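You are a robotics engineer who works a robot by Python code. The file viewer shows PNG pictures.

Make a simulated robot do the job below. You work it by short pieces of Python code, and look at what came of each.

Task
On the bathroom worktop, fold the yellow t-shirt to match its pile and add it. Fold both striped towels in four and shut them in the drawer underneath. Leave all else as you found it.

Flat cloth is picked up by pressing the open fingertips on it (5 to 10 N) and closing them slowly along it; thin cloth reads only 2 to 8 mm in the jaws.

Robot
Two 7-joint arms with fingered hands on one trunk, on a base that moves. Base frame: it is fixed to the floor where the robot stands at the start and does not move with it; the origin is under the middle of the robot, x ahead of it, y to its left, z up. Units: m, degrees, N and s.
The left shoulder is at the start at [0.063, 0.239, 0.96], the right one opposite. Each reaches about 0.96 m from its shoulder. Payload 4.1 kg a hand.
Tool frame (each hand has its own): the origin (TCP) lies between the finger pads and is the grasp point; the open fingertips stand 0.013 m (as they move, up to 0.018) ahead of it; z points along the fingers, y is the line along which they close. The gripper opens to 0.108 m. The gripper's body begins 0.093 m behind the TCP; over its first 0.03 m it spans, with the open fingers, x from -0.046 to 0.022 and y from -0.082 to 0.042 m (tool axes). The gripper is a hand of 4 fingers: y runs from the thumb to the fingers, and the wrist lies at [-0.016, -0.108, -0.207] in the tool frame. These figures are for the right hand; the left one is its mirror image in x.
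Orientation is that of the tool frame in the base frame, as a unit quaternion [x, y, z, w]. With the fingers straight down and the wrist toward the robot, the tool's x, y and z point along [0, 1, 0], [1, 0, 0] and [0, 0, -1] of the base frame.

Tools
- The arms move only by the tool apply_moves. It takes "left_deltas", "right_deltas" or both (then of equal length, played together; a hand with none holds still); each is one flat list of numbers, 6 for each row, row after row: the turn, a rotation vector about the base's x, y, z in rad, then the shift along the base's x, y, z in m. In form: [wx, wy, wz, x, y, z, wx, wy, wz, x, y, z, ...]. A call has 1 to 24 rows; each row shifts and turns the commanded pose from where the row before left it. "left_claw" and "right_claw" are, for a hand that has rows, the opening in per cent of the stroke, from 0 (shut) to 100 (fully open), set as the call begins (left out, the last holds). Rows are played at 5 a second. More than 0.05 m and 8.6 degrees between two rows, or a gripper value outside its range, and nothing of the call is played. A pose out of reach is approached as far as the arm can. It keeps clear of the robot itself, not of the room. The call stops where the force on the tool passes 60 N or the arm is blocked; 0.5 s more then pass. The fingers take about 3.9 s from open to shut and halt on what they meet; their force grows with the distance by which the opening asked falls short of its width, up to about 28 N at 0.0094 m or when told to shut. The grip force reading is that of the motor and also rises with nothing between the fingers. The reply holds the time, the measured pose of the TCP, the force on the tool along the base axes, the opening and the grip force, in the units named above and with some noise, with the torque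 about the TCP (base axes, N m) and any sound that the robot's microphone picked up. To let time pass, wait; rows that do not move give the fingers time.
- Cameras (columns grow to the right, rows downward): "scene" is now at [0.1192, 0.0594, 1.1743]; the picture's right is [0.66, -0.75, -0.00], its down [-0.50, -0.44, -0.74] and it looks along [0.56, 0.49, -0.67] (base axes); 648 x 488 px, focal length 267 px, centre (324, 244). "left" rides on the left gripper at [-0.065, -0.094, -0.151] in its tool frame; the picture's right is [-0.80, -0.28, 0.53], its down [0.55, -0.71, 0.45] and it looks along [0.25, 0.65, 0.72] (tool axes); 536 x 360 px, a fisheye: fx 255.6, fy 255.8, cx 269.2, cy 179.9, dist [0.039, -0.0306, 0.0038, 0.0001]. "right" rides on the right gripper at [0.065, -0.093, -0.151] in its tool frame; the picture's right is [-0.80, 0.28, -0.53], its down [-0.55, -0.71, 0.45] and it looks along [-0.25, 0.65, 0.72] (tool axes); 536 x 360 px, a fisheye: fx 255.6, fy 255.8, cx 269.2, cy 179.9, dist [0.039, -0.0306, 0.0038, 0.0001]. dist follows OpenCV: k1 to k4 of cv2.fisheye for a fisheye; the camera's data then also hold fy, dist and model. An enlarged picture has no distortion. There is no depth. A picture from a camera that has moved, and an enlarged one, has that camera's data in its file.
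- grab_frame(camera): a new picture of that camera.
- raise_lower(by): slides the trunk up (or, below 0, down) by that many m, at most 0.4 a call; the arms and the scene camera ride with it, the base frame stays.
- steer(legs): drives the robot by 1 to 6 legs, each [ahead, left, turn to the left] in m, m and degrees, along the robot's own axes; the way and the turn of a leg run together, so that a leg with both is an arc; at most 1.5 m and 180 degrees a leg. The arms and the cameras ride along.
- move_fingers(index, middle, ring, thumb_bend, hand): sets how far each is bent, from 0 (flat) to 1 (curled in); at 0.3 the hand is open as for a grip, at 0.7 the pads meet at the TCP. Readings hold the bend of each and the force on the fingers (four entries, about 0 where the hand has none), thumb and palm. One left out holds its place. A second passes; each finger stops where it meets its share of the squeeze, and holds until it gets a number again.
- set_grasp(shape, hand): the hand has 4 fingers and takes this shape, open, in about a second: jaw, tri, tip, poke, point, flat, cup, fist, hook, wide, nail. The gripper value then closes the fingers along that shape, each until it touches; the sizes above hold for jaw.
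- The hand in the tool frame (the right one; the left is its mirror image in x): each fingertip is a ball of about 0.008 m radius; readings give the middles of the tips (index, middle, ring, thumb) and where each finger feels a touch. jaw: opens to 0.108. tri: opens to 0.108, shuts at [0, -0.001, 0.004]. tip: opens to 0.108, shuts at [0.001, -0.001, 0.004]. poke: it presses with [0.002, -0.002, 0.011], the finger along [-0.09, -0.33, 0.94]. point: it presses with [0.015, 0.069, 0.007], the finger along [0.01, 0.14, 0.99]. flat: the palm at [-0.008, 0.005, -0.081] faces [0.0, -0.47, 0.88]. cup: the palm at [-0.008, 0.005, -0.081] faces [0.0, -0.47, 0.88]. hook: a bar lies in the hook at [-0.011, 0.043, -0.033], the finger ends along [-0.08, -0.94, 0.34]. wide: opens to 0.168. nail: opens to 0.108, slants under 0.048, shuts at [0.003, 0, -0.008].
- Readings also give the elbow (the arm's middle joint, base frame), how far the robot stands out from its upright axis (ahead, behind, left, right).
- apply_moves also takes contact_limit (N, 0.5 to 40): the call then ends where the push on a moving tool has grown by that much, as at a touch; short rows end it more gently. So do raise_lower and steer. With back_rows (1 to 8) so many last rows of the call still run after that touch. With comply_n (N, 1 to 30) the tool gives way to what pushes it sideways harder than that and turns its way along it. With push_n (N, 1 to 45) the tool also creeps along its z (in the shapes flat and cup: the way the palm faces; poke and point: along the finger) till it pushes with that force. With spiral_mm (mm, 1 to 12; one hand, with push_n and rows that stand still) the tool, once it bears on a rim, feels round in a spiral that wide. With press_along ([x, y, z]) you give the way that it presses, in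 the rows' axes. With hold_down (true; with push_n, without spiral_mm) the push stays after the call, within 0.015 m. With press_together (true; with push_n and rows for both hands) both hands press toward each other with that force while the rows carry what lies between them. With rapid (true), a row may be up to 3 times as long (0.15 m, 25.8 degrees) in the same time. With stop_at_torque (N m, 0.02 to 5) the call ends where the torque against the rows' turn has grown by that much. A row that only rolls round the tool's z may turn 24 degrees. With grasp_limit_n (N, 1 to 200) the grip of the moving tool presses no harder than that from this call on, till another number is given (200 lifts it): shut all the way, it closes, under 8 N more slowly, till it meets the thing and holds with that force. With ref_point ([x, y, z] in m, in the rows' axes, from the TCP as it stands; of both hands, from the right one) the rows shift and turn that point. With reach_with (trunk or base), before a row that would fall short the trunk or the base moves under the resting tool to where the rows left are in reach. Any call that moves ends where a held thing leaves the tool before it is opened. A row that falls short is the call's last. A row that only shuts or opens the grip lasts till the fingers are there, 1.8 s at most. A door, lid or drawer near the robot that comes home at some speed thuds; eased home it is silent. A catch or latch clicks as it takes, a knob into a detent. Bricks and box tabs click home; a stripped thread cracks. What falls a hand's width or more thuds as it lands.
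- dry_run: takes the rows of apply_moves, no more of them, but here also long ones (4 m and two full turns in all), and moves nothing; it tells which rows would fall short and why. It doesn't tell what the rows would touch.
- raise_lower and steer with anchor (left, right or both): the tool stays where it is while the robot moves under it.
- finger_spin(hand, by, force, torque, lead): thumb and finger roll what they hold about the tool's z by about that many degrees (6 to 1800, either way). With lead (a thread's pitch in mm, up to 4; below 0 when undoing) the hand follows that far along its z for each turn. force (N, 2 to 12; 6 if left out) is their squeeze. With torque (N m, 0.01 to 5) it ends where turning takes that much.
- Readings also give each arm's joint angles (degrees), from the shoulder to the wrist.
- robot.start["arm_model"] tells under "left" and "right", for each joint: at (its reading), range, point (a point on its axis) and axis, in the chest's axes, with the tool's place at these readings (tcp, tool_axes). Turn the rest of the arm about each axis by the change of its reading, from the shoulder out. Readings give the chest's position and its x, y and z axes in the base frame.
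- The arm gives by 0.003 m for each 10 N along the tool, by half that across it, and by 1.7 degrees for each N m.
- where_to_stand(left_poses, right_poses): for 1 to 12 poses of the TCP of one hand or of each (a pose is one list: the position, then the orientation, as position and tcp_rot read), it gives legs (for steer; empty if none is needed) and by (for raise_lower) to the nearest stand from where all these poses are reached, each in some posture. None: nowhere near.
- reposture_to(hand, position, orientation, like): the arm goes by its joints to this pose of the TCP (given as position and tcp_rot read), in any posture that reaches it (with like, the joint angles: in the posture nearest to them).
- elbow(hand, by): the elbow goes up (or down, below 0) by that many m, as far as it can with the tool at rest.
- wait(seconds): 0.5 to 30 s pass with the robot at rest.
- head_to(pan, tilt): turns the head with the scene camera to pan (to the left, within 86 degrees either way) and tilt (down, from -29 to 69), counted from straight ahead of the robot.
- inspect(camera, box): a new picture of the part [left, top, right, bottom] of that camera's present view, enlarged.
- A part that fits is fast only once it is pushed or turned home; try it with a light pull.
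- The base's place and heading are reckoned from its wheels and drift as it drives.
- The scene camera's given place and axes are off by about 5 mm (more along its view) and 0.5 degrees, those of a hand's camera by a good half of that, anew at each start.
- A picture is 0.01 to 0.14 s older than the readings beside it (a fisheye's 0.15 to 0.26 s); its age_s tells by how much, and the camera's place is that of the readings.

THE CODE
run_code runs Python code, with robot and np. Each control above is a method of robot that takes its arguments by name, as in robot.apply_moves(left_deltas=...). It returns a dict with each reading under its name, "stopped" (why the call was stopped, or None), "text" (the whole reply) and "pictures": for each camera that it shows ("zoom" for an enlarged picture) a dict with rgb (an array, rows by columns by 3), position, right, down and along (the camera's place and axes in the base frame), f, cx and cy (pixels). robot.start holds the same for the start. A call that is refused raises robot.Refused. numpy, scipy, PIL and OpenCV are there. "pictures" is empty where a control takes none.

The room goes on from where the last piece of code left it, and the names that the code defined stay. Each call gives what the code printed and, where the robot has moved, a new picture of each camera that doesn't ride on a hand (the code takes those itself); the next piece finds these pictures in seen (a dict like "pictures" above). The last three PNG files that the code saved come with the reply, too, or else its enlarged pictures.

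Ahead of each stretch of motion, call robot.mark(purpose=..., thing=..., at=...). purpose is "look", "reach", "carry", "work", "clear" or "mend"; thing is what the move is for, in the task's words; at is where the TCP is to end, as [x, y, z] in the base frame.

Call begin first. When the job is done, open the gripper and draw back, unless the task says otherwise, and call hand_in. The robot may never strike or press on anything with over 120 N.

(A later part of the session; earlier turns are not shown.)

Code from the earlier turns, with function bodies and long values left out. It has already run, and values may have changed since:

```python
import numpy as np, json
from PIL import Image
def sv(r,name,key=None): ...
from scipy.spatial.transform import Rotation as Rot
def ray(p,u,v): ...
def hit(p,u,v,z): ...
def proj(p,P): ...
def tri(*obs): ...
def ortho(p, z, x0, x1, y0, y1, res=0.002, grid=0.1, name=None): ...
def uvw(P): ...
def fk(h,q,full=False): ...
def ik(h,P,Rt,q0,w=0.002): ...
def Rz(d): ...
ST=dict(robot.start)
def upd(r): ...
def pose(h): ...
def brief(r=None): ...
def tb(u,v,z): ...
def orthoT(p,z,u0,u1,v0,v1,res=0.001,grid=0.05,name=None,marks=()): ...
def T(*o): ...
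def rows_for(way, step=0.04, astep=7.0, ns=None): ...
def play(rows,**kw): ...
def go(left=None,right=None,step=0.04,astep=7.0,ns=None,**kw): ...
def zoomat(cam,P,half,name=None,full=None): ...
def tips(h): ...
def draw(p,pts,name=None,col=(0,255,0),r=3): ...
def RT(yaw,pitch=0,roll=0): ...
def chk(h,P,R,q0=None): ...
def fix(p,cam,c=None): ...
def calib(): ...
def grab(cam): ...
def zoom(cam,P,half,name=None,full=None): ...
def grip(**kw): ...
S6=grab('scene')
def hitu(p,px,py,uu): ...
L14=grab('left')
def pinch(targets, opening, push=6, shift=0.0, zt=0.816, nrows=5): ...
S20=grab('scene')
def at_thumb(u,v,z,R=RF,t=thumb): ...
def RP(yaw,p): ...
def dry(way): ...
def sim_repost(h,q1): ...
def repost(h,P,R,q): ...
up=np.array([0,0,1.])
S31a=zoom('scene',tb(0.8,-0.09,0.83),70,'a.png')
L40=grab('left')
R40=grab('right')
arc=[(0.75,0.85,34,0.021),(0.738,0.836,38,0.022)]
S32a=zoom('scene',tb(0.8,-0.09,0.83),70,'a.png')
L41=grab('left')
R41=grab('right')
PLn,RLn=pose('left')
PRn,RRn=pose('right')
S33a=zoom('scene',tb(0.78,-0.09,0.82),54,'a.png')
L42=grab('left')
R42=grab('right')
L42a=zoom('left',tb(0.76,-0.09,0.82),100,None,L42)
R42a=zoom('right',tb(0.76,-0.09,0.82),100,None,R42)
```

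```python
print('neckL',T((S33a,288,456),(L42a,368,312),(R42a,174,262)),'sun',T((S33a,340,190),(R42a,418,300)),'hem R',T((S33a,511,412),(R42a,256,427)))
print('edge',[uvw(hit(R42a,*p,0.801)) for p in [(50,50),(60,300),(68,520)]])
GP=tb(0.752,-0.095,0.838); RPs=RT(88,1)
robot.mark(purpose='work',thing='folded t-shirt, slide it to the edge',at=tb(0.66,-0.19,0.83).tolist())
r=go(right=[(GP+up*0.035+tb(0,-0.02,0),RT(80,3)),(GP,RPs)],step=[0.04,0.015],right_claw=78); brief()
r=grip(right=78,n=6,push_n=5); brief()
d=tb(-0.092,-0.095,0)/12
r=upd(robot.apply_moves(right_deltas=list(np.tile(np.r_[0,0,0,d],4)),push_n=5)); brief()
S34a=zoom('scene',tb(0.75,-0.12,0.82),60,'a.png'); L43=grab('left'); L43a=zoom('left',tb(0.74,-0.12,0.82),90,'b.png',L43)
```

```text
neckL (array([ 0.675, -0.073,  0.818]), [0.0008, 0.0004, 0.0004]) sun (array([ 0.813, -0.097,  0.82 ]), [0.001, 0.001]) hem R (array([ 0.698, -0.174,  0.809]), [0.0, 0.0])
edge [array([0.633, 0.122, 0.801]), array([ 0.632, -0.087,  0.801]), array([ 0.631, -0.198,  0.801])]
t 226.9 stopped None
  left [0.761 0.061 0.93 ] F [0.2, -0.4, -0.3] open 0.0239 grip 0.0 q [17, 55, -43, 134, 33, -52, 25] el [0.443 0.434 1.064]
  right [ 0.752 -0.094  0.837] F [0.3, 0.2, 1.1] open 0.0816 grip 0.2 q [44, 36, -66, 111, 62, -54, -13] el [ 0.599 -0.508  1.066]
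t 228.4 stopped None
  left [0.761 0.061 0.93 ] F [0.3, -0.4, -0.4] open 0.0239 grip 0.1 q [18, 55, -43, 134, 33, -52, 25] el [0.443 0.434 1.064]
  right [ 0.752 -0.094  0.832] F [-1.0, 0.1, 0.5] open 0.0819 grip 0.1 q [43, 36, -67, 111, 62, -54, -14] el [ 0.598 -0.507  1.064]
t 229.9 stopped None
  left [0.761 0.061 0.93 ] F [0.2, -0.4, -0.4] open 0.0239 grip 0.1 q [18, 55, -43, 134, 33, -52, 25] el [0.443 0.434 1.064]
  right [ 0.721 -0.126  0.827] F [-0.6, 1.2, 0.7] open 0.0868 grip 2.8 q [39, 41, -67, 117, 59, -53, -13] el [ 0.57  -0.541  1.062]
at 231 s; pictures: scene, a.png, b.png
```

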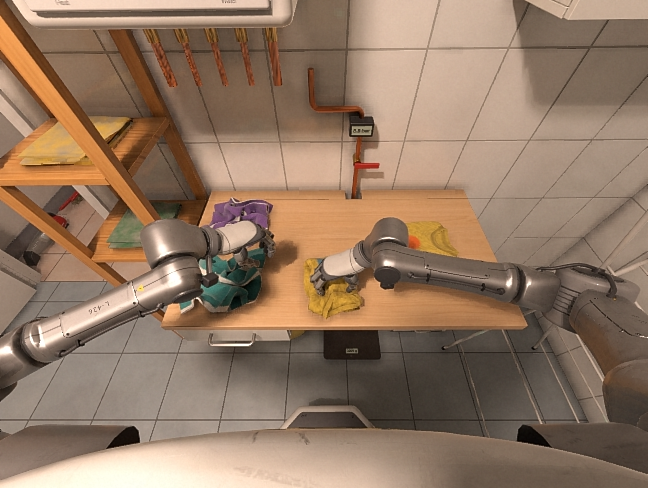

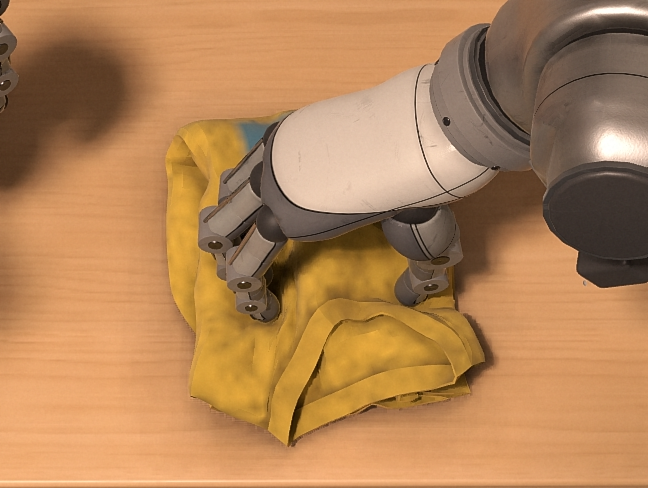

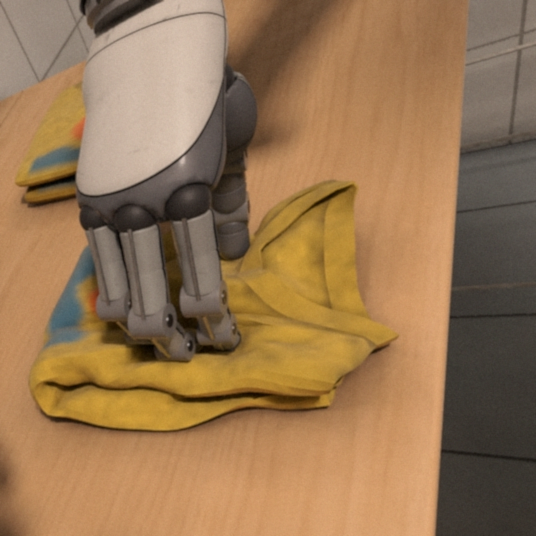

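```python
r=grip(right=78,n=5,push_n=4); brief()
print('edge',uvw(hit(S34a,330,484,0.801)),uvw(hit(L43a,440,450,0.801)),uvw(hit(L43a,466,100,0.801)))
print('neck',T((S34a,288,446),(L43a,398,337)),'hem R',uvw(hit(S34a,471,393,0.807)),'hemL',T((S34a,205,407),(L43a,332,406)))
```

```text
t 232.5 stopped None
  left [0.761 0.061 0.93 ] F [0.2, -0.4, -0.4] open 0.0239 grip 0.1 q [18, 55, -43, 134, 33, -52, 25] el [0.443 0.434 1.064]
  right [ 0.722 -0.125  0.823] F [0.0, 0.4, 3.7] open 0.0556 grip 0.7 q [39, 41, -67, 116, 59, -53, -13] el [ 0.571 -0.54   1.06 ]
edge [ 0.631 -0.12   0.801] [ 0.631 -0.045  0.801] [ 0.629 -0.287  0.801]
neck (array([ 0.647, -0.1  ,  0.808]), [0.0, 0.0]) hem R [ 0.674 -0.191  0.807] hemL (array([ 0.667, -0.059,  0.808]), [0.0001, 0.0001])
at 233 s; pictures: scene
```

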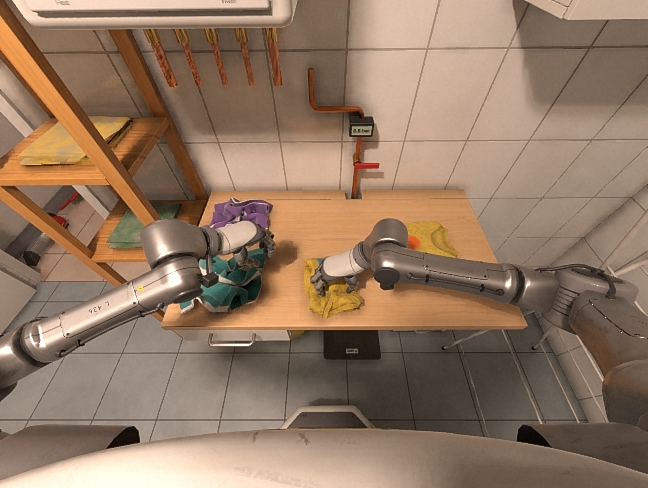

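```python
d=tb(-0.070,-0.062,0)/8
r=upd(robot.apply_moves(right_deltas=list(np.tile(np.r_[0,0,0,d],8)),push_n=4)); brief()
P,R=pose('right')
robot.mark(purpose='reach',thing='folded t-shirt, open end',at=tb(0.62,-0.17,0.81).tolist())
r=go(right=[(P+up*0.035,R),(tb(0.62,-0.25,0.90),RT(55,12))],step=[0.015,0.03],right_claw=70); brief()
S35=grab('scene'); S35a=zoom('scene',tb(0.68,-0.18,0.82),60,'a.png'); L44=grab('left'); L44a=zoom('left',tb(0.68,-0.18,0.82),75,'b.png',L44)
R44=grab('right'); R44a=zoom('right',tb(0.66,-0.18,0.81),110,'c.png',R44)
```

```text
t 234.9 stopped None
  left [0.761 0.06  0.93 ] F [0.3, -0.2, -0.2] open 0.0239 grip 0.1 q [18, 55, -43, 134, 33, -52, 25] el [0.443 0.434 1.064]
  right [ 0.652 -0.188  0.822] F [0.5, 3.1, 3.3] open 0.0512 grip 0.5 q [30, 51, -67, 129, 54, -51, -12] el [ 0.509 -0.603  1.07 ]
t 237.1 stopped None
  left [0.761 0.06  0.93 ] F [-0.4, 0.4, 0.8] open 0.0239 grip 0.1 q [18, 55, -43, 134, 33, -52, 25] el [0.444 0.434 1.064]
  right [ 0.62  -0.252  0.898] F [0.3, -0.3, 0.6] open 0.0764 grip 0.1 q [12, 69, -64, 144, 10, -37, 36] el [ 0.393 -0.683  1.123]
at 237 s; pictures: scene, a.png, b.png, c.png
```

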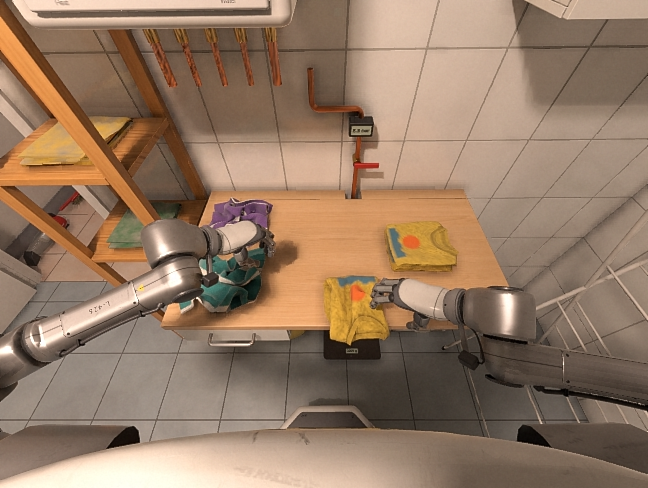

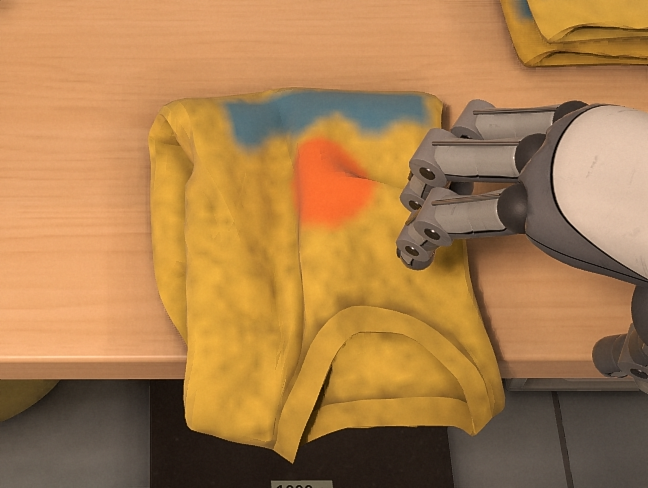

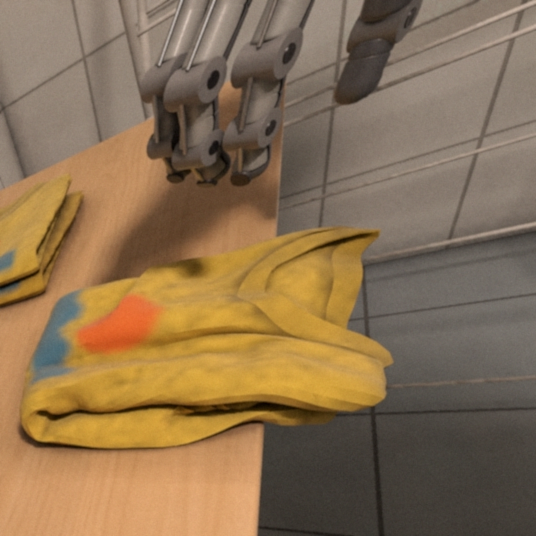

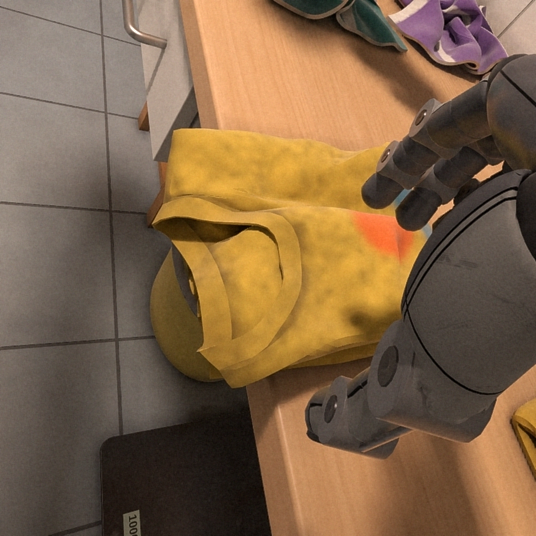

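```python
print('neckL',T((S35a,293,463),(L44a,393,361),(R44a,153,224)),'neckR',T((S35a,472,435),(L44a,379,232),(R44a,197,350)),'shoulder L',T((S35a,188,426),(R44a,175,129)),'shoulder R',T((S35a,504,403),(R44a,232,386)))
print('hem L',[uvw(hit(L44a,336,417,z)) for z in(0.795,0.80,0.805)],'edge',uvw(hit(L44a,263,430,0.80)))
print('fold',[uvw(hit(S35a,*p,0.818)) for p in[(165,103),(300,89),(440,96)]])
Rk=fix(sv(robot.inspect(camera='scene',box=[430,230,648,440]),'a.png'),'scene')
Image.fromarray(S6['rgb'][170:420,400:648]).resize((744,750),Image.LANCZOS).save('b.png')
Image.fromarray(S20['rgb'][230:480,400:648]).resize((744,750),Image.LANCZOS).save('c.png')
```

```text
neckL (array([ 0.584, -0.16 ,  0.793]), [0.0003, 0.0005, 0.0002]) neckR (array([ 0.588, -0.24 ,  0.819]), [0.0004, 0.001, 0.0011]) shoulder L (array([ 0.593, -0.111,  0.816]), [0.0005, 0.0005]) shoulder R (array([ 0.602, -0.257,  0.816]), [0.0013, 0.0013])
hem L [array([ 0.605, -0.121,  0.795]), array([ 0.605, -0.117,  0.8  ]), array([ 0.605, -0.112,  0.805])] edge [ 0.631 -0.109  0.8  ]
fold [array([ 0.763, -0.102,  0.818]), array([ 0.771, -0.174,  0.818]), array([ 0.766, -0.248,  0.818])]
at 237 s; pictures: a.png, b.png, c.png
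```

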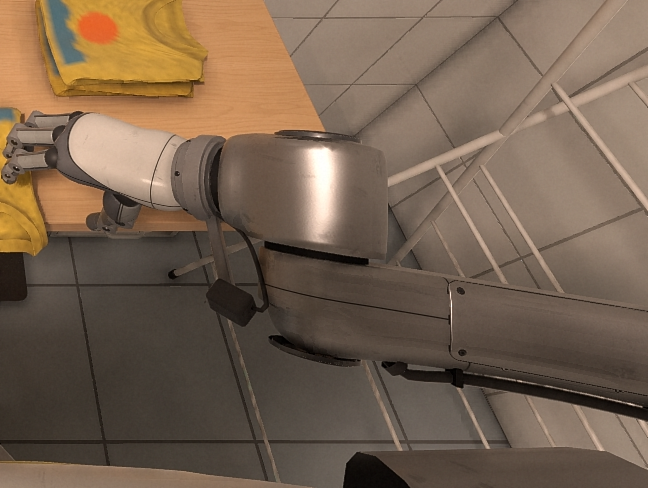

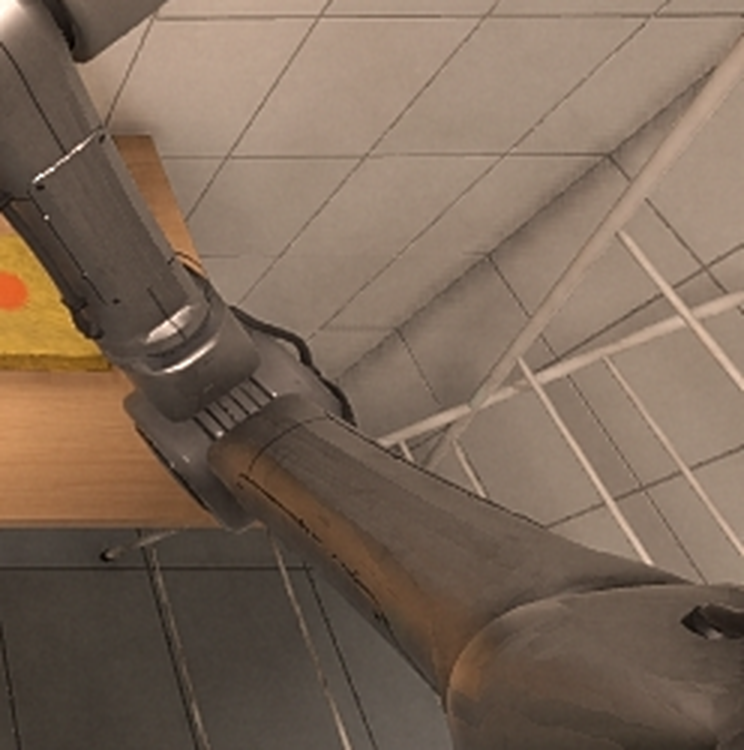

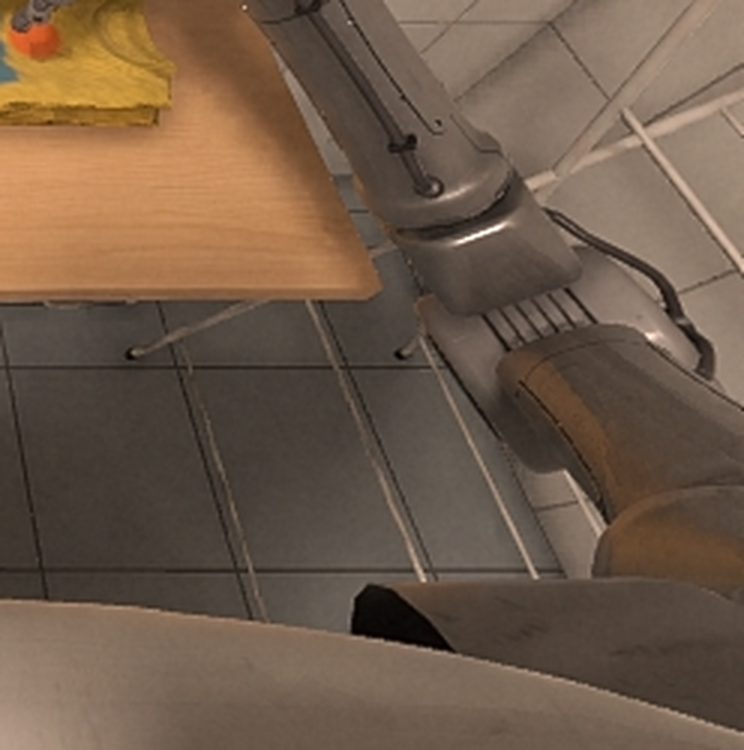

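```python
print('cross',T((S6,559.3,305),(S20,586.7,288.3)),T((S6,559.3,305),(Rk,505,135)))
print('feet',uvw(hit(S20,443.7,347.7,0.01)),uvw(hit(S20,533.7,347.7,0.01)))
for uu in(0.84,):
    print([uvw(hitu(S6,*p,uu)) for p in[(559.3,305),(573.7,289),(607.3,247.3),(647,186)]])
    print([uvw(hitu(Rk,*p,uu)) for p in[(505,135),(553,86),(615,0)]])
Image.fromarray(L14['rgb']).resize((1072,720),Image.LANCZOS).save('a.png')
```

```text
cross (array([ 0.826, -1.023,  0.629]), [0.0002, 0.0002]) (array([ 0.829, -1.029,  0.622]), [0.0005, 0.0005])
feet [ 0.803 -0.727  0.01 ] [ 0.8   -1.204  0.01 ]
[array([ 0.84 , -1.052,  0.598]), array([ 0.84 , -1.009,  0.736]), array([ 0.84 , -0.918,  0.993]), array([ 0.84 , -0.815,  1.223])]
[array([ 0.84 , -1.054,  0.6  ]), array([ 0.84 , -1.01 ,  0.743]), array([ 0.84 , -0.928,  0.928])]
at 237 s; pictures: a.png
```

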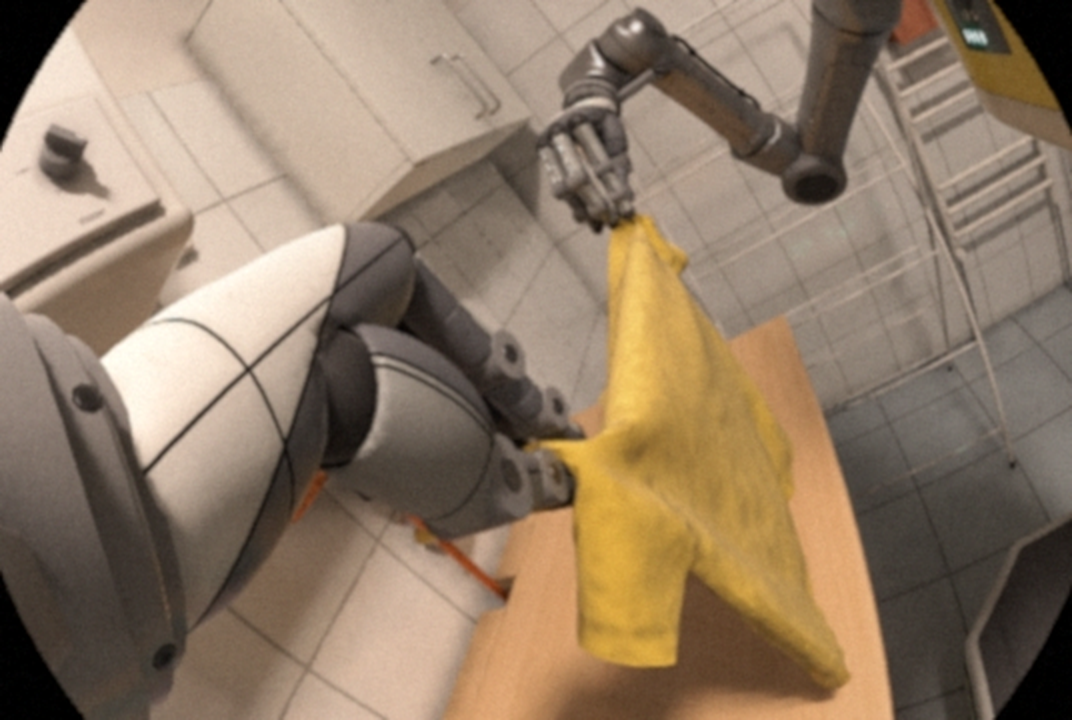

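```python
wayC=[(tb(0.60,-0.215,0.875),RT(25,30)),(tb(0.592,-0.19,0.835),RT(5,45)),(tb(0.598,-0.19,0.811),RT(3,50)),(tb(0.620,-0.19,0.807),RT(3,50))]
q=None
for P,R in wayC: q=chk('right',P,R,q)
rows=rows_for({'right':wayC},0.02); print(len(rows['right'])); print(robot.dry_run(right_deltas=rows['right'].ravel().tolist())['text'])
print(robot.where_to_stand(right_poses=[list(map(float,np.r_[P,Rot.from_matrix(R).as_quat()])) for P,R in wayC])['text'])
```

```text
right [ 0.6   -0.215  0.875] q [-26, 33, -47, 134, -36, -34, 43] err 0.0 0.0 elbow [ 0.167 -0.52   0.972] wrist [ 0.428 -0.313  1.   ]
right [ 0.592 -0.19   0.835] q [-20, 30, -59, 112, -92, -52, 101] err 0.0 0.0 elbow [ 0.199 -0.506  0.951] wrist [ 0.371 -0.226  0.905]
right [ 0.598 -0.19   0.811] q [-17, 29, -60, 104, -100, -58, 112] err 0.0 0.0 elbow [ 0.217 -0.5    0.943] wrist [ 0.371 -0.218  0.861]
right [ 0.62  -0.19   0.807] q [-15, 28, -59, 102, -98, -56, 112] err 0.0 0.0 elbow [ 0.232 -0.497  0.937] wrist [ 0.393 -0.218  0.857]
13
every row is in reach
right fingertips at the last pose, as now bent (base frame): [[0.665, 0.121, 0.838], [0.673, 0.104, 0.839], [0.679, 0.088, 0.842], [0.619, 0.08, 0.77]]
legs: []
by: 0.0
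at 237 s; pictures: scene
```

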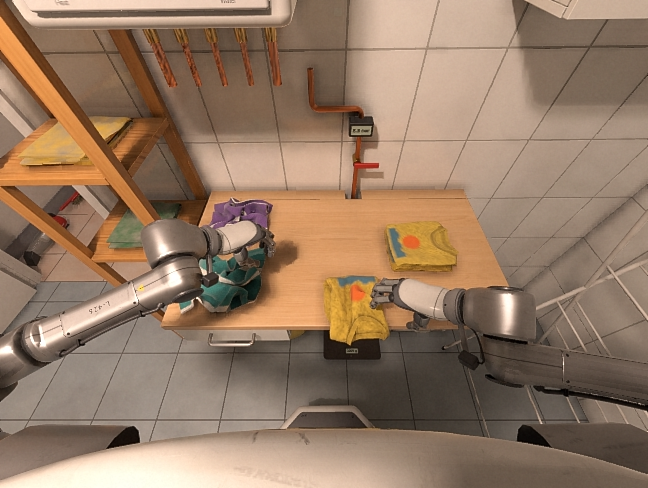

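```python
robot.mark(purpose='reach',thing='folded t-shirt, open end',at=wayC[-1][0].tolist())
r=go(right=wayC[:3],step=0.02,right_claw=80); brief()
print([uvw(t) for t in tips('right')])
R45=grab('right'); R45a=zoom('right',tb(0.61,-0.19,0.805),90,'a.png',R45); L45a=zoom('left',tb(0.61,-0.19,0.81),55,'b.png')
```

```text
t 240.4 stopped None
  left [0.76 0.06 0.93] F [-0.8, 0.1, 0.5] open 0.0239 grip 0.1 q [18, 55, -43, 134, 33, -52, 25] el [0.444 0.434 1.064]
  right [ 0.597 -0.189  0.811] F [0.8, -1.7, 1.4] open 0.0874 grip 0.0 q [-23, 26, -52, 104, -107, -48, 115] el [ 0.175 -0.474  0.948]
[array([ 0.634, -0.178,  0.847]), array([ 0.633, -0.197,  0.847]), array([ 0.632, -0.214,  0.849]), array([ 0.568, -0.196,  0.769])]
at 240 s; pictures: scene, a.png, b.png
```

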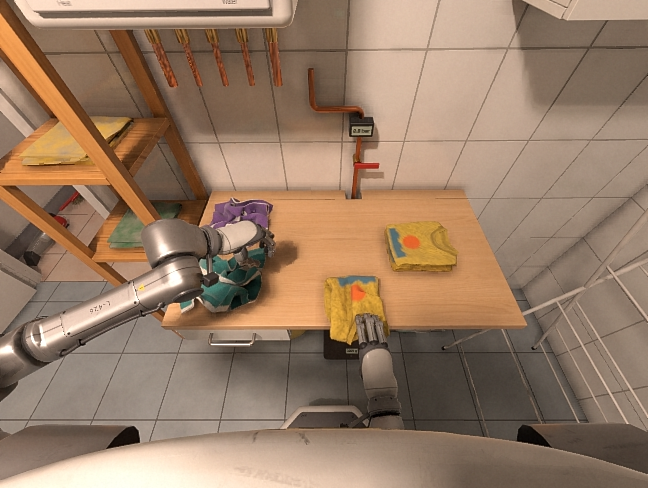

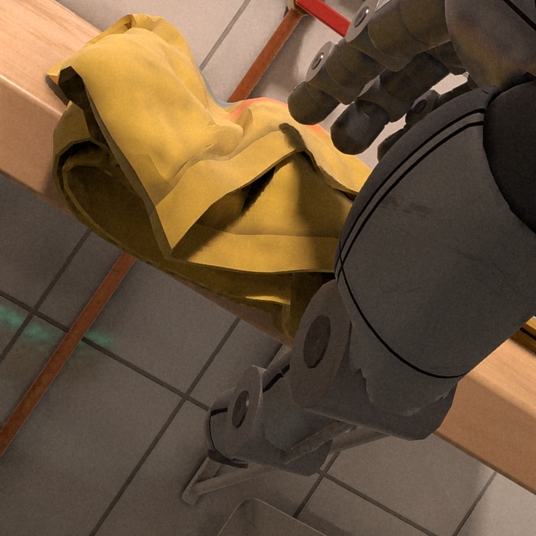

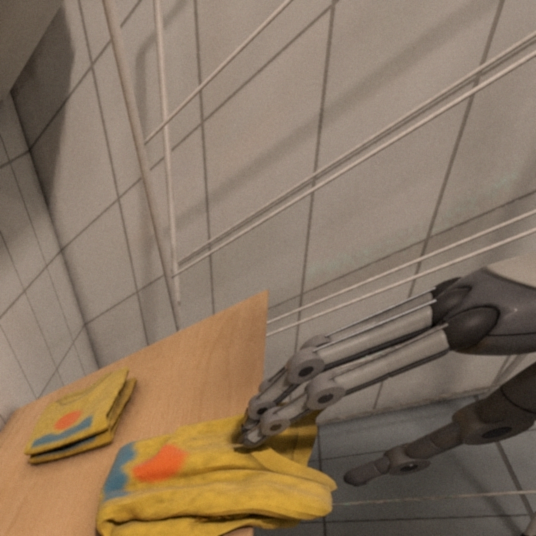

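```python
print([[uvw(hit(R45a,*p,z)) for z in(0.788,0.795,0.80)] for p in[(285,343),(160,268)]])
r=go(right=(tb(0.622,-0.188,0.806),RT(3,52)),step=0.008,ns=[4],right_claw=45); brief()
print([uvw(t) for t in tips('right')])
R46a=zoom('right',tb(0.61,-0.19,0.805),70,'a.png')
r=grip(right=0); brief(); print([uvw(t) for t in tips('right')])
R47a=zoom('right',tb(0.61,-0.19,0.805),90,'b.png')
```

```text
[[array([ 0.583, -0.199,  0.788]), array([ 0.56 , -0.191,  0.795]), array([ 0.544, -0.184,  0.8  ])], [array([ 0.584, -0.16 ,  0.788]), array([ 0.56 , -0.157,  0.795]), array([ 0.544, -0.154,  0.8  ])]]
t 241.7 stopped None
  left [0.761 0.06  0.93 ] F [-0.9, 0.1, 0.5] open 0.0239 grip 0.1 q [18, 55, -43, 134, 33, -52, 25] el [0.444 0.434 1.064]
  right [ 0.622 -0.188  0.807] F [-1.5, -1.7, 0.9] open 0.0429 grip 9.5 q [-20, 24, -51, 101, -108, -50, 117] el [ 0.198 -0.469  0.938]
[array([ 0.641, -0.179,  0.825]), array([ 0.645, -0.197,  0.827]), array([ 0.641, -0.214,  0.83 ]), array([ 0.608, -0.19 ,  0.787])]
t 243.3 stopped None
  left [0.76  0.061 0.93 ] F [-0.9, 0.1, 0.5] open 0.0239 grip 0.0 q [18, 55, -43, 134, 33, -52, 25] el [0.444 0.434 1.064]
  right [ 0.622 -0.187  0.808] F [-0.7, -1.7, 3.9] open 0.0169 grip 27.9 q [-20, 24, -51, 101, -108, -50, 117] el [ 0.198 -0.469  0.938]
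[array([ 0.633, -0.18 ,  0.818]), array([ 0.633, -0.196,  0.818]), array([ 0.632, -0.214,  0.818]), array([ 0.619, -0.185,  0.805])]
at 245 s; pictures: scene, a.png, b.png
```

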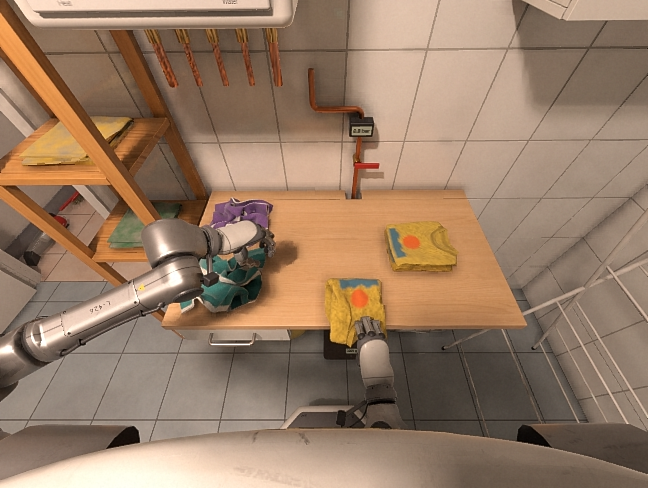

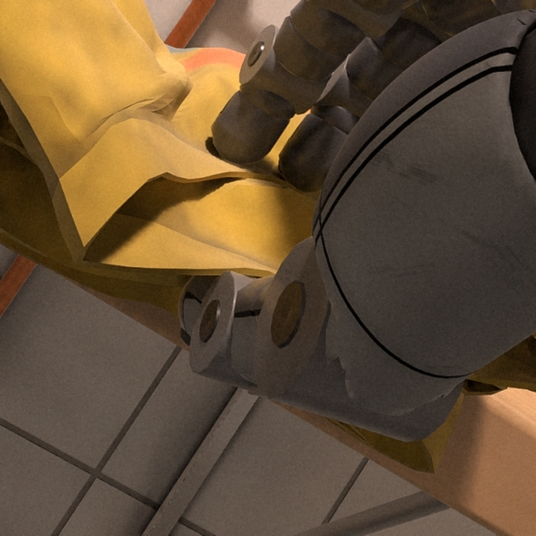

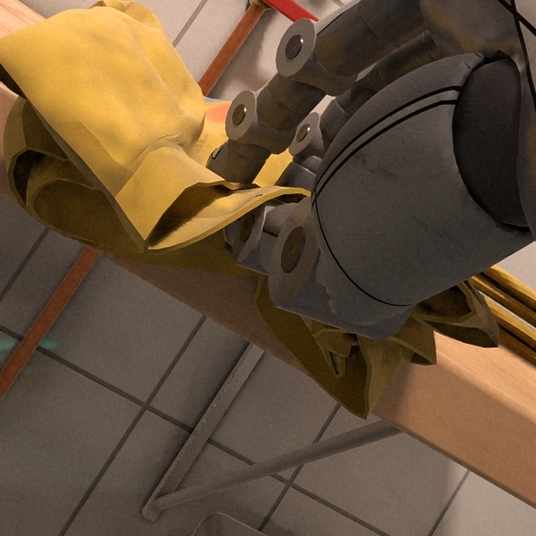

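```python
R47=grab('right')
R47b=zoom('right',tb(0.618,-0.185,0.797),45,'a.png',R47)
L47=grab('left'); print(proj(L47,tb(0.61,-0.17,0.80)))
L47a=zoom('left',tb(0.62,-0.17,0.80),45,'b.png',L47)
```

```text
[[492.65016511 124.35637414]]
at 245 s; pictures: a.png, b.png
```

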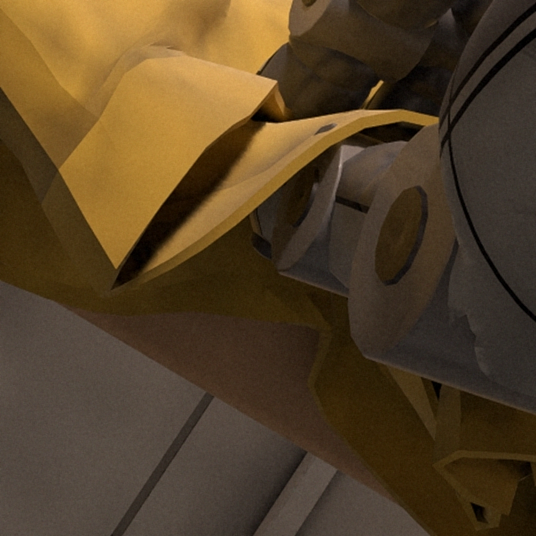

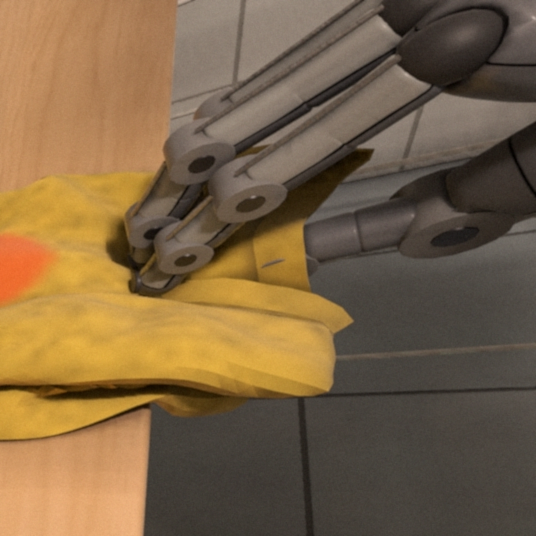

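```python
robot.mark(purpose='mend',thing='folded t-shirt, open end',at=tb(0.60,-0.185,0.80).tolist())
r=go(right=[(tb(0.618,-0.187,0.809),RT(3,52)),(tb(0.598,-0.185,0.803),RT(3,62))],step=0.008,ns=[4,4],right_claw=85); brief()
print([uvw(t) for t in tips('right')])
R48=grab('right'); R48a=zoom('right',tb(0.615,-0.185,0.79),75,'a.png',R48)
L48a=zoom('left',tb(0.62,-0.17,0.80),45,'b.png')
S36a=zoom('scene',tb(0.68,-0.18,0.82),60,'c.png')
```

```text
t 248.4 stopped None
  left [0.761 0.06  0.93 ] F [-0.9, 0.1, 0.5] open 0.0239 grip 0.1 q [18, 55, -43, 134, 33, -52, 25] el [0.444 0.434 1.064]
  right [ 0.598 -0.185  0.802] F [3.0, 0.0, 2.1] open 0.0892 grip 0.0 q [-18, 26, -55, 94, -119, -61, 129] el [ 0.21  -0.479  0.938]
[array([ 0.627, -0.174,  0.847]), array([ 0.628, -0.192,  0.847]), array([ 0.625, -0.211,  0.849]), array([ 0.575, -0.193,  0.753])]
at 248 s; pictures: scene, a.png, b.png, c.png
```

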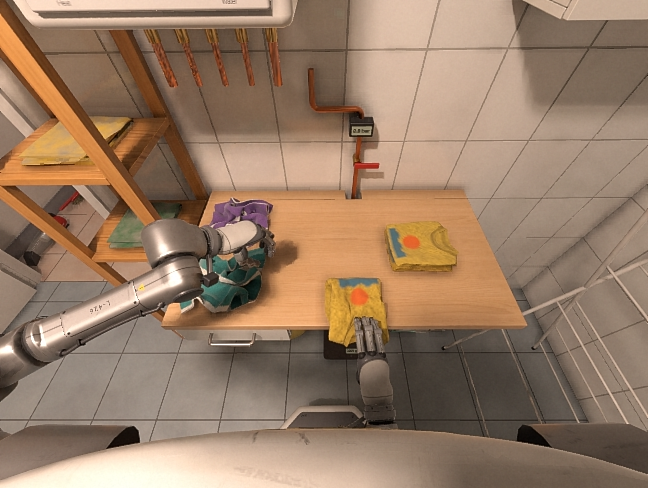

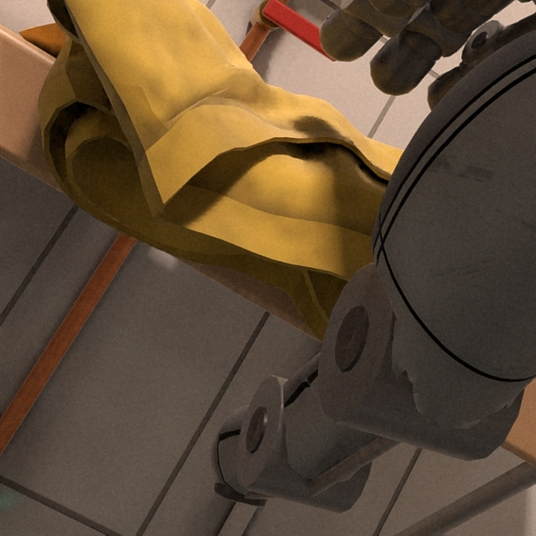

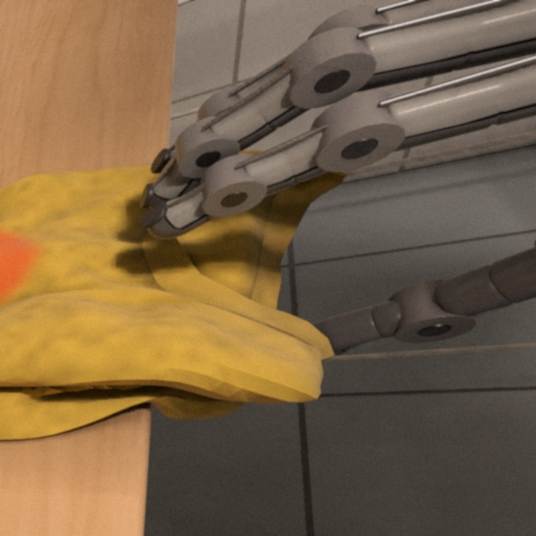

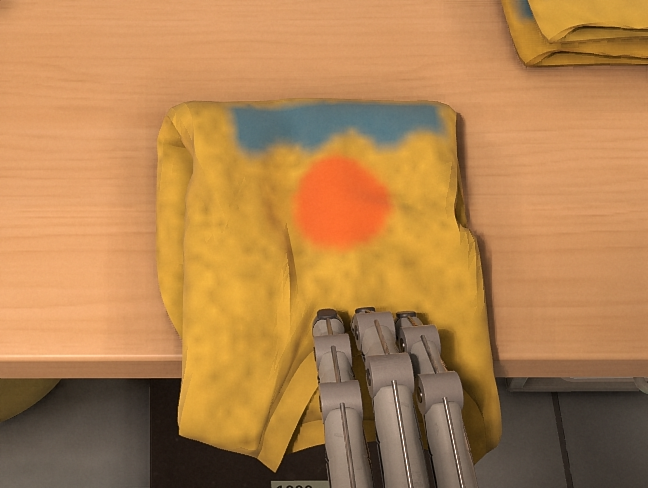

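```python
GP=tb(0.728,-0.178,0.832); RPl=RT(-88,1); chk('left',GP,RPl)
robot.mark(purpose='mend',thing='folded t-shirt, slide it further over the edge',at=tb(0.703,-0.178,0.822).tolist())
r=go(left=[(GP+up*0.05+tb(0.0,0.03,0),RT(-82,3)),(GP,RPl),(GP-up*0.006,RPl)],step=[0.04,0.02,0.01],left_claw=78); brief()
r=grip(left=78,n=5,push_n=4); brief()
r=upd(robot.apply_moves(left_deltas=list(np.tile(np.r_[0,0,0,tb(-0.005,0,0)],5)),push_n=4)); brief()
R49=grab('right'); R49a=zoom('right',tb(0.61,-0.185,0.78),85,'a.png',R49)
S37a=zoom('scene',tb(0.66,-0.18,0.82),60,'b.png')
L49=grab('left'); Image.fromarray(L49['rgb']).save('c.png')
```

```text
left [ 0.728 -0.178  0.832] q [41, 26, -66, 108, 54, -59, -9] err 0.0 0.0 elbow [0.596 0.245 1.028] wrist [ 0.74  -0.066  1.037]
t 250.8 stopped None
  left [ 0.727 -0.178  0.826] F [-0.1, 0.4, 1.1] open 0.0811 grip 4.7 q [44, 28, -70, 108, 54, -54, -6] el [0.61  0.252 1.044]
  right [ 0.598 -0.185  0.802] F [0.7, -0.4, 0.9] open 0.0892 grip 0.1 q [-18, 26, -55, 93, -120, -61, 129] el [ 0.21  -0.478  0.937]
t 252.6 stopped None
  left [ 0.728 -0.179  0.823] F [-0.3, 0.4, 2.2] open 0.0624 grip 0.6 q [44, 27, -71, 108, 54, -54, -6] el [0.609 0.251 1.043]
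  right [ 0.598 -0.186  0.802] F [0.8, -0.5, 0.9] open 0.0892 grip 0.1 q [-18, 26, -55, 93, -120, -61, 129] el [ 0.21  -0.478  0.937]
t 254.3 stopped None
  left [ 0.703 -0.179  0.822] F [0.4, 1.1, 2.3] open 0.0595 grip 0.2 q [42, 28, -72, 112, 50, -55, -3] el [0.598 0.257 1.033]
  right [ 0.598 -0.186  0.802] F [0.8, -0.5, 0.8] open 0.0892 grip 0.1 q [-18, 26, -55, 93, -120, -61, 129] el [ 0.21  -0.478  0.937]
at 255 s; pictures: scene, a.png, b.png, c.png
```

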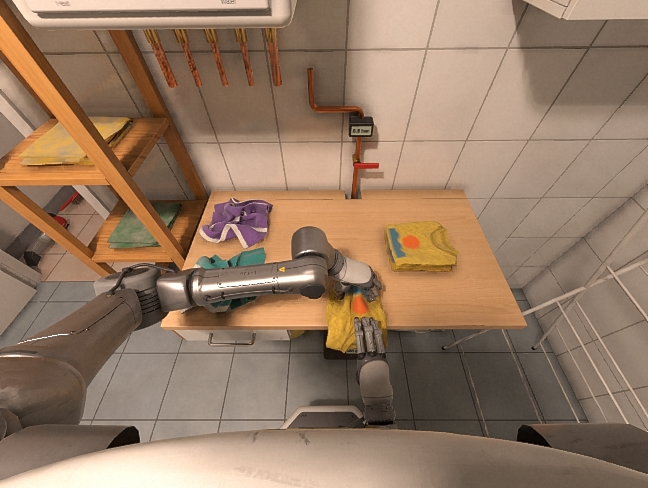

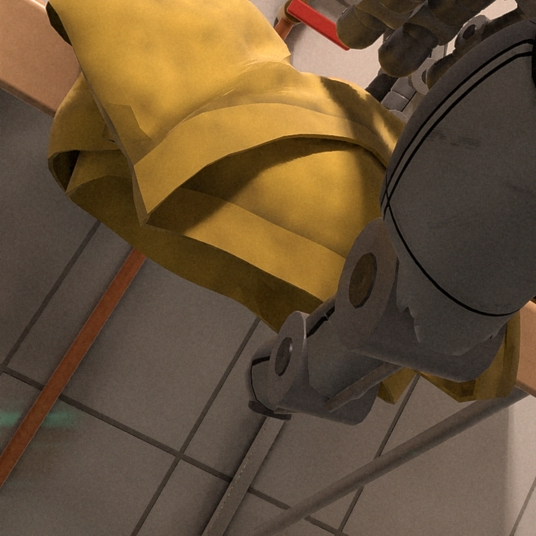

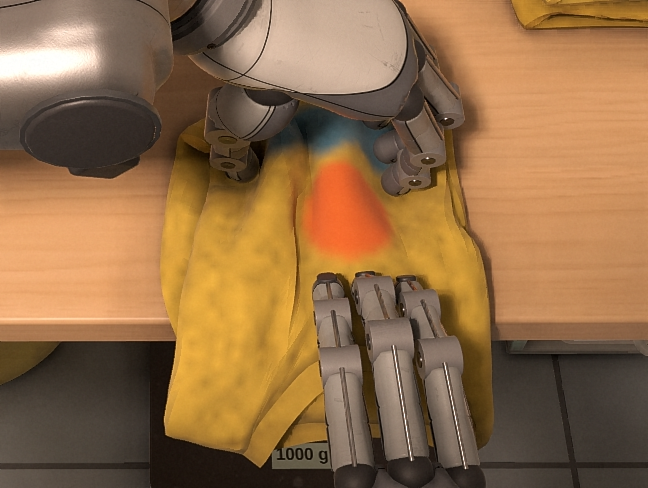

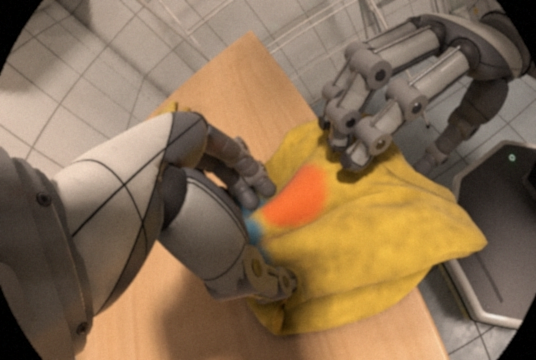

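```python
print([uvw(hitu(R49a,280,335,u)) for u in(0.60,0.61,0.62)])
RC=RT(3,70); tt=np.array(ST['right_fingertips'][3]); print(tt)
tp=[at_thumb(0.588,-0.19,0.746,RC,tt),at_thumb(0.630,-0.19,0.748,RC,tt),at_thumb(0.630,-0.19,0.755,RC,tt),at_thumb(0.619,-0.19,0.763,RC,tt),at_thumb(0.618,-0.19,0.783,RC,tt)]
rows=rows_for({'right':tp},0.01); print(len(rows['right']),robot.dry_run(right_deltas=rows['right'].ravel().tolist())['text'])
robot.mark(purpose='reach',thing='folded t-shirt, open end',at=tb(0.62,-0.187,0.806).tolist())
r=play(rows); brief(); print([uvw(t) for t in tips('right')])
R50=grab('right'); R50a=zoom('right',tb(0.61,-0.185,0.79),85,'a.png',R50)
L50=grab('left'); Image.fromarray(L50['rgb']).save('b.png')
```

```text
[array([ 0.6  , -0.195,  0.757]), array([ 0.61 , -0.199,  0.755]), array([ 0.62 , -0.202,  0.753])]
[-0.0062 -0.0542  0.0023]
13 every row is in reach
right fingertips at the last pose, as now bent (base frame): [[0.666, 0.127, 0.883], [0.675, 0.112, 0.884], [0.68, 0.094, 0.885], [0.639, 0.096, 0.783]]
t 258.1 stopped None
  left [ 0.703 -0.179  0.822] F [0.6, 1.1, 2.6] open 0.059 grip 0.6 q [42, 28, -72, 112, 50, -55, -3] el [0.598 0.257 1.032]
  right [ 0.634 -0.184  0.834] F [2.2, -1.9, 0.0] open 0.0892 grip 0.1 q [-14, 25, -54, 92, -123, -64, 131] el [ 0.24  -0.474  0.928]
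[array([ 0.656, -0.173,  0.883]), array([ 0.656, -0.191,  0.883]), array([ 0.653, -0.21 ,  0.885]), array([ 0.618, -0.19 ,  0.783])]
at 258 s; pictures: scene, a.png, b.png
```

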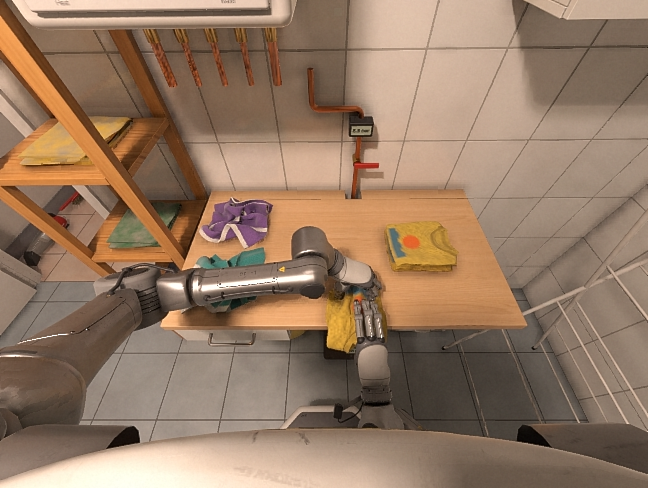

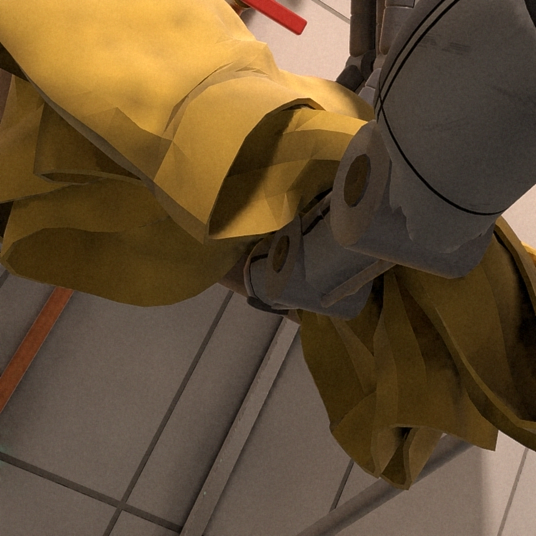

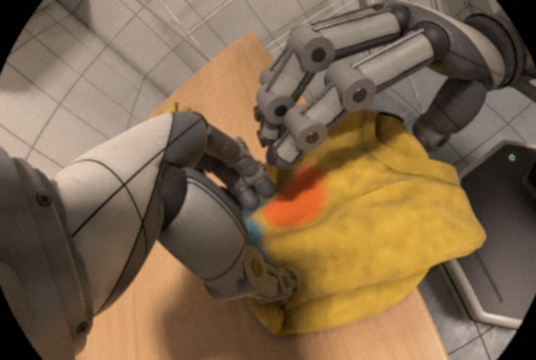

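```python
r=go(right=(tb(0.622,-0.186,0.808),RT(3,66)),ns=[14],right_claw=0); 
r=grip(right=0,n=3); brief(); print([uvw(t) for t in tips('right')])
R51=grab('right'); R51a=zoom('right',tb(0.61,-0.185,0.80),85,'a.png',R51)
```

```text
t 263.2 stopped None
  left [ 0.702 -0.179  0.822] F [0.2, 0.9, 2.5] open 0.0588 grip 0.7 q [42, 28, -72, 112, 50, -55, -3] el [0.598 0.257 1.032]
  right [ 0.623 -0.185  0.812] F [3.1, 0.0, 10.8] open 0.0 grip 27.9 q [-15, 25, -54, 91, -122, -64, 131] el [ 0.233 -0.474  0.929]
[array([ 0.631, -0.174,  0.817]), array([ 0.632, -0.197,  0.817]), array([ 0.627, -0.214,  0.815]), array([ 0.62 , -0.186,  0.798])]
at 263 s; pictures: scene, a.png
```

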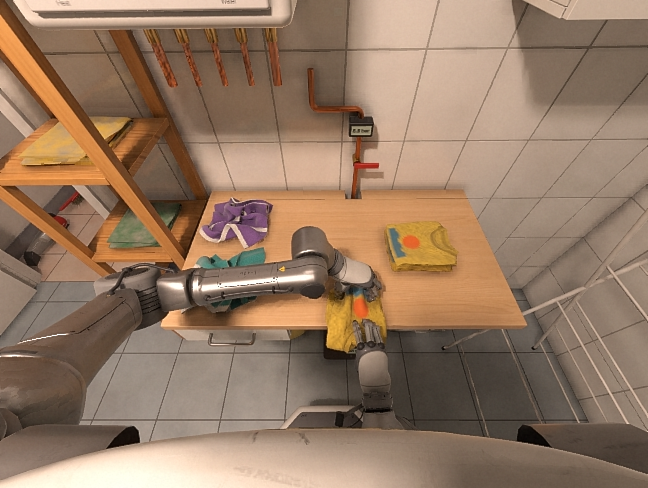

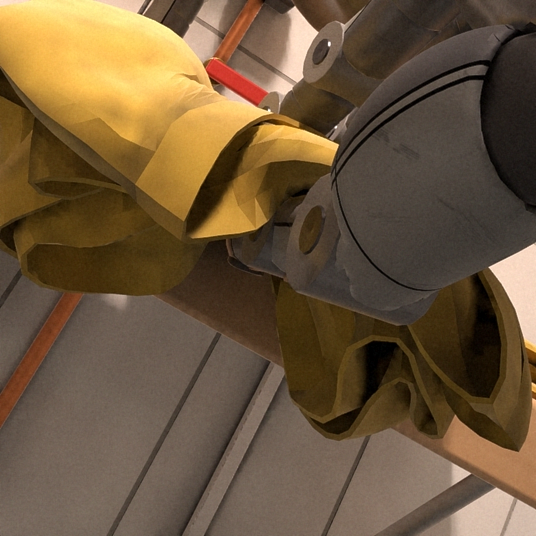

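```python
robot.mark(purpose='carry',thing='folded t-shirt',at=tb(0.74,-0.24,0.99).tolist())
PLn,RLn=pose('left')
r=go(left=[(PLn+up*0.03,RLn),(tb(0.74,-0.02,0.92),RT(-70,5)),(tb(0.74,0.14,0.98),RT(-45,5))],right=[(tb(0.623,-0.185,0.822),RT(3,66)),(tb(0.635,-0.186,0.85),RT(3,62)),(tb(0.665,-0.19,0.89),RT(6,56))],step=[0.015,0.04,0.04],left_claw=85); brief()
L52=grab('left'); L52a=zoom('left',tb(0.70,-0.19,0.85),60,'a.png',L52)
r=go(right=[(tb(0.70,-0.20,0.94),RT(20,50)),(tb(0.74,-0.24,0.99),RT(50,46))],step=0.02); brief()
L53=grab('left'); L53a=zoom('left',tb(0.75,-0.22,0.94),60,'b.png',L53)
S38a=zoom('scene',tb(0.76,-0.24,0.93),80,'c.png')
```

```text
t 266.8 stopped None
  left [0.74  0.141 0.979] F [-0.7, -0.7, 0.5] open 0.0931 grip 0.2 q [21, 74, -40, 139, 50, -49, 25] el [0.431 0.494 1.18 ]
  right [ 0.665 -0.189  0.886] F [0.8, -0.6, 1.1] open 0.0 grip 28.2 q [-18, 25, -47, 112, -100, -41, 107] el [ 0.212 -0.475  0.936]
t 270.9 stopped None
  left [0.74  0.14  0.979] F [0.1, 0.0, 0.7] open 0.0931 grip 0.0 q [21, 74, -40, 139, 50, -49, 25] el [0.43  0.495 1.18 ]
  right [ 0.741 -0.241  0.99 ] F [-0.7, -1.3, -0.7] open 0.0 grip 28.3 q [3, 56, -37, 120, -44, 4, 88] el [ 0.359 -0.647  1.053]
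at 272 s; pictures: scene, a.png, b.png, c.png
```

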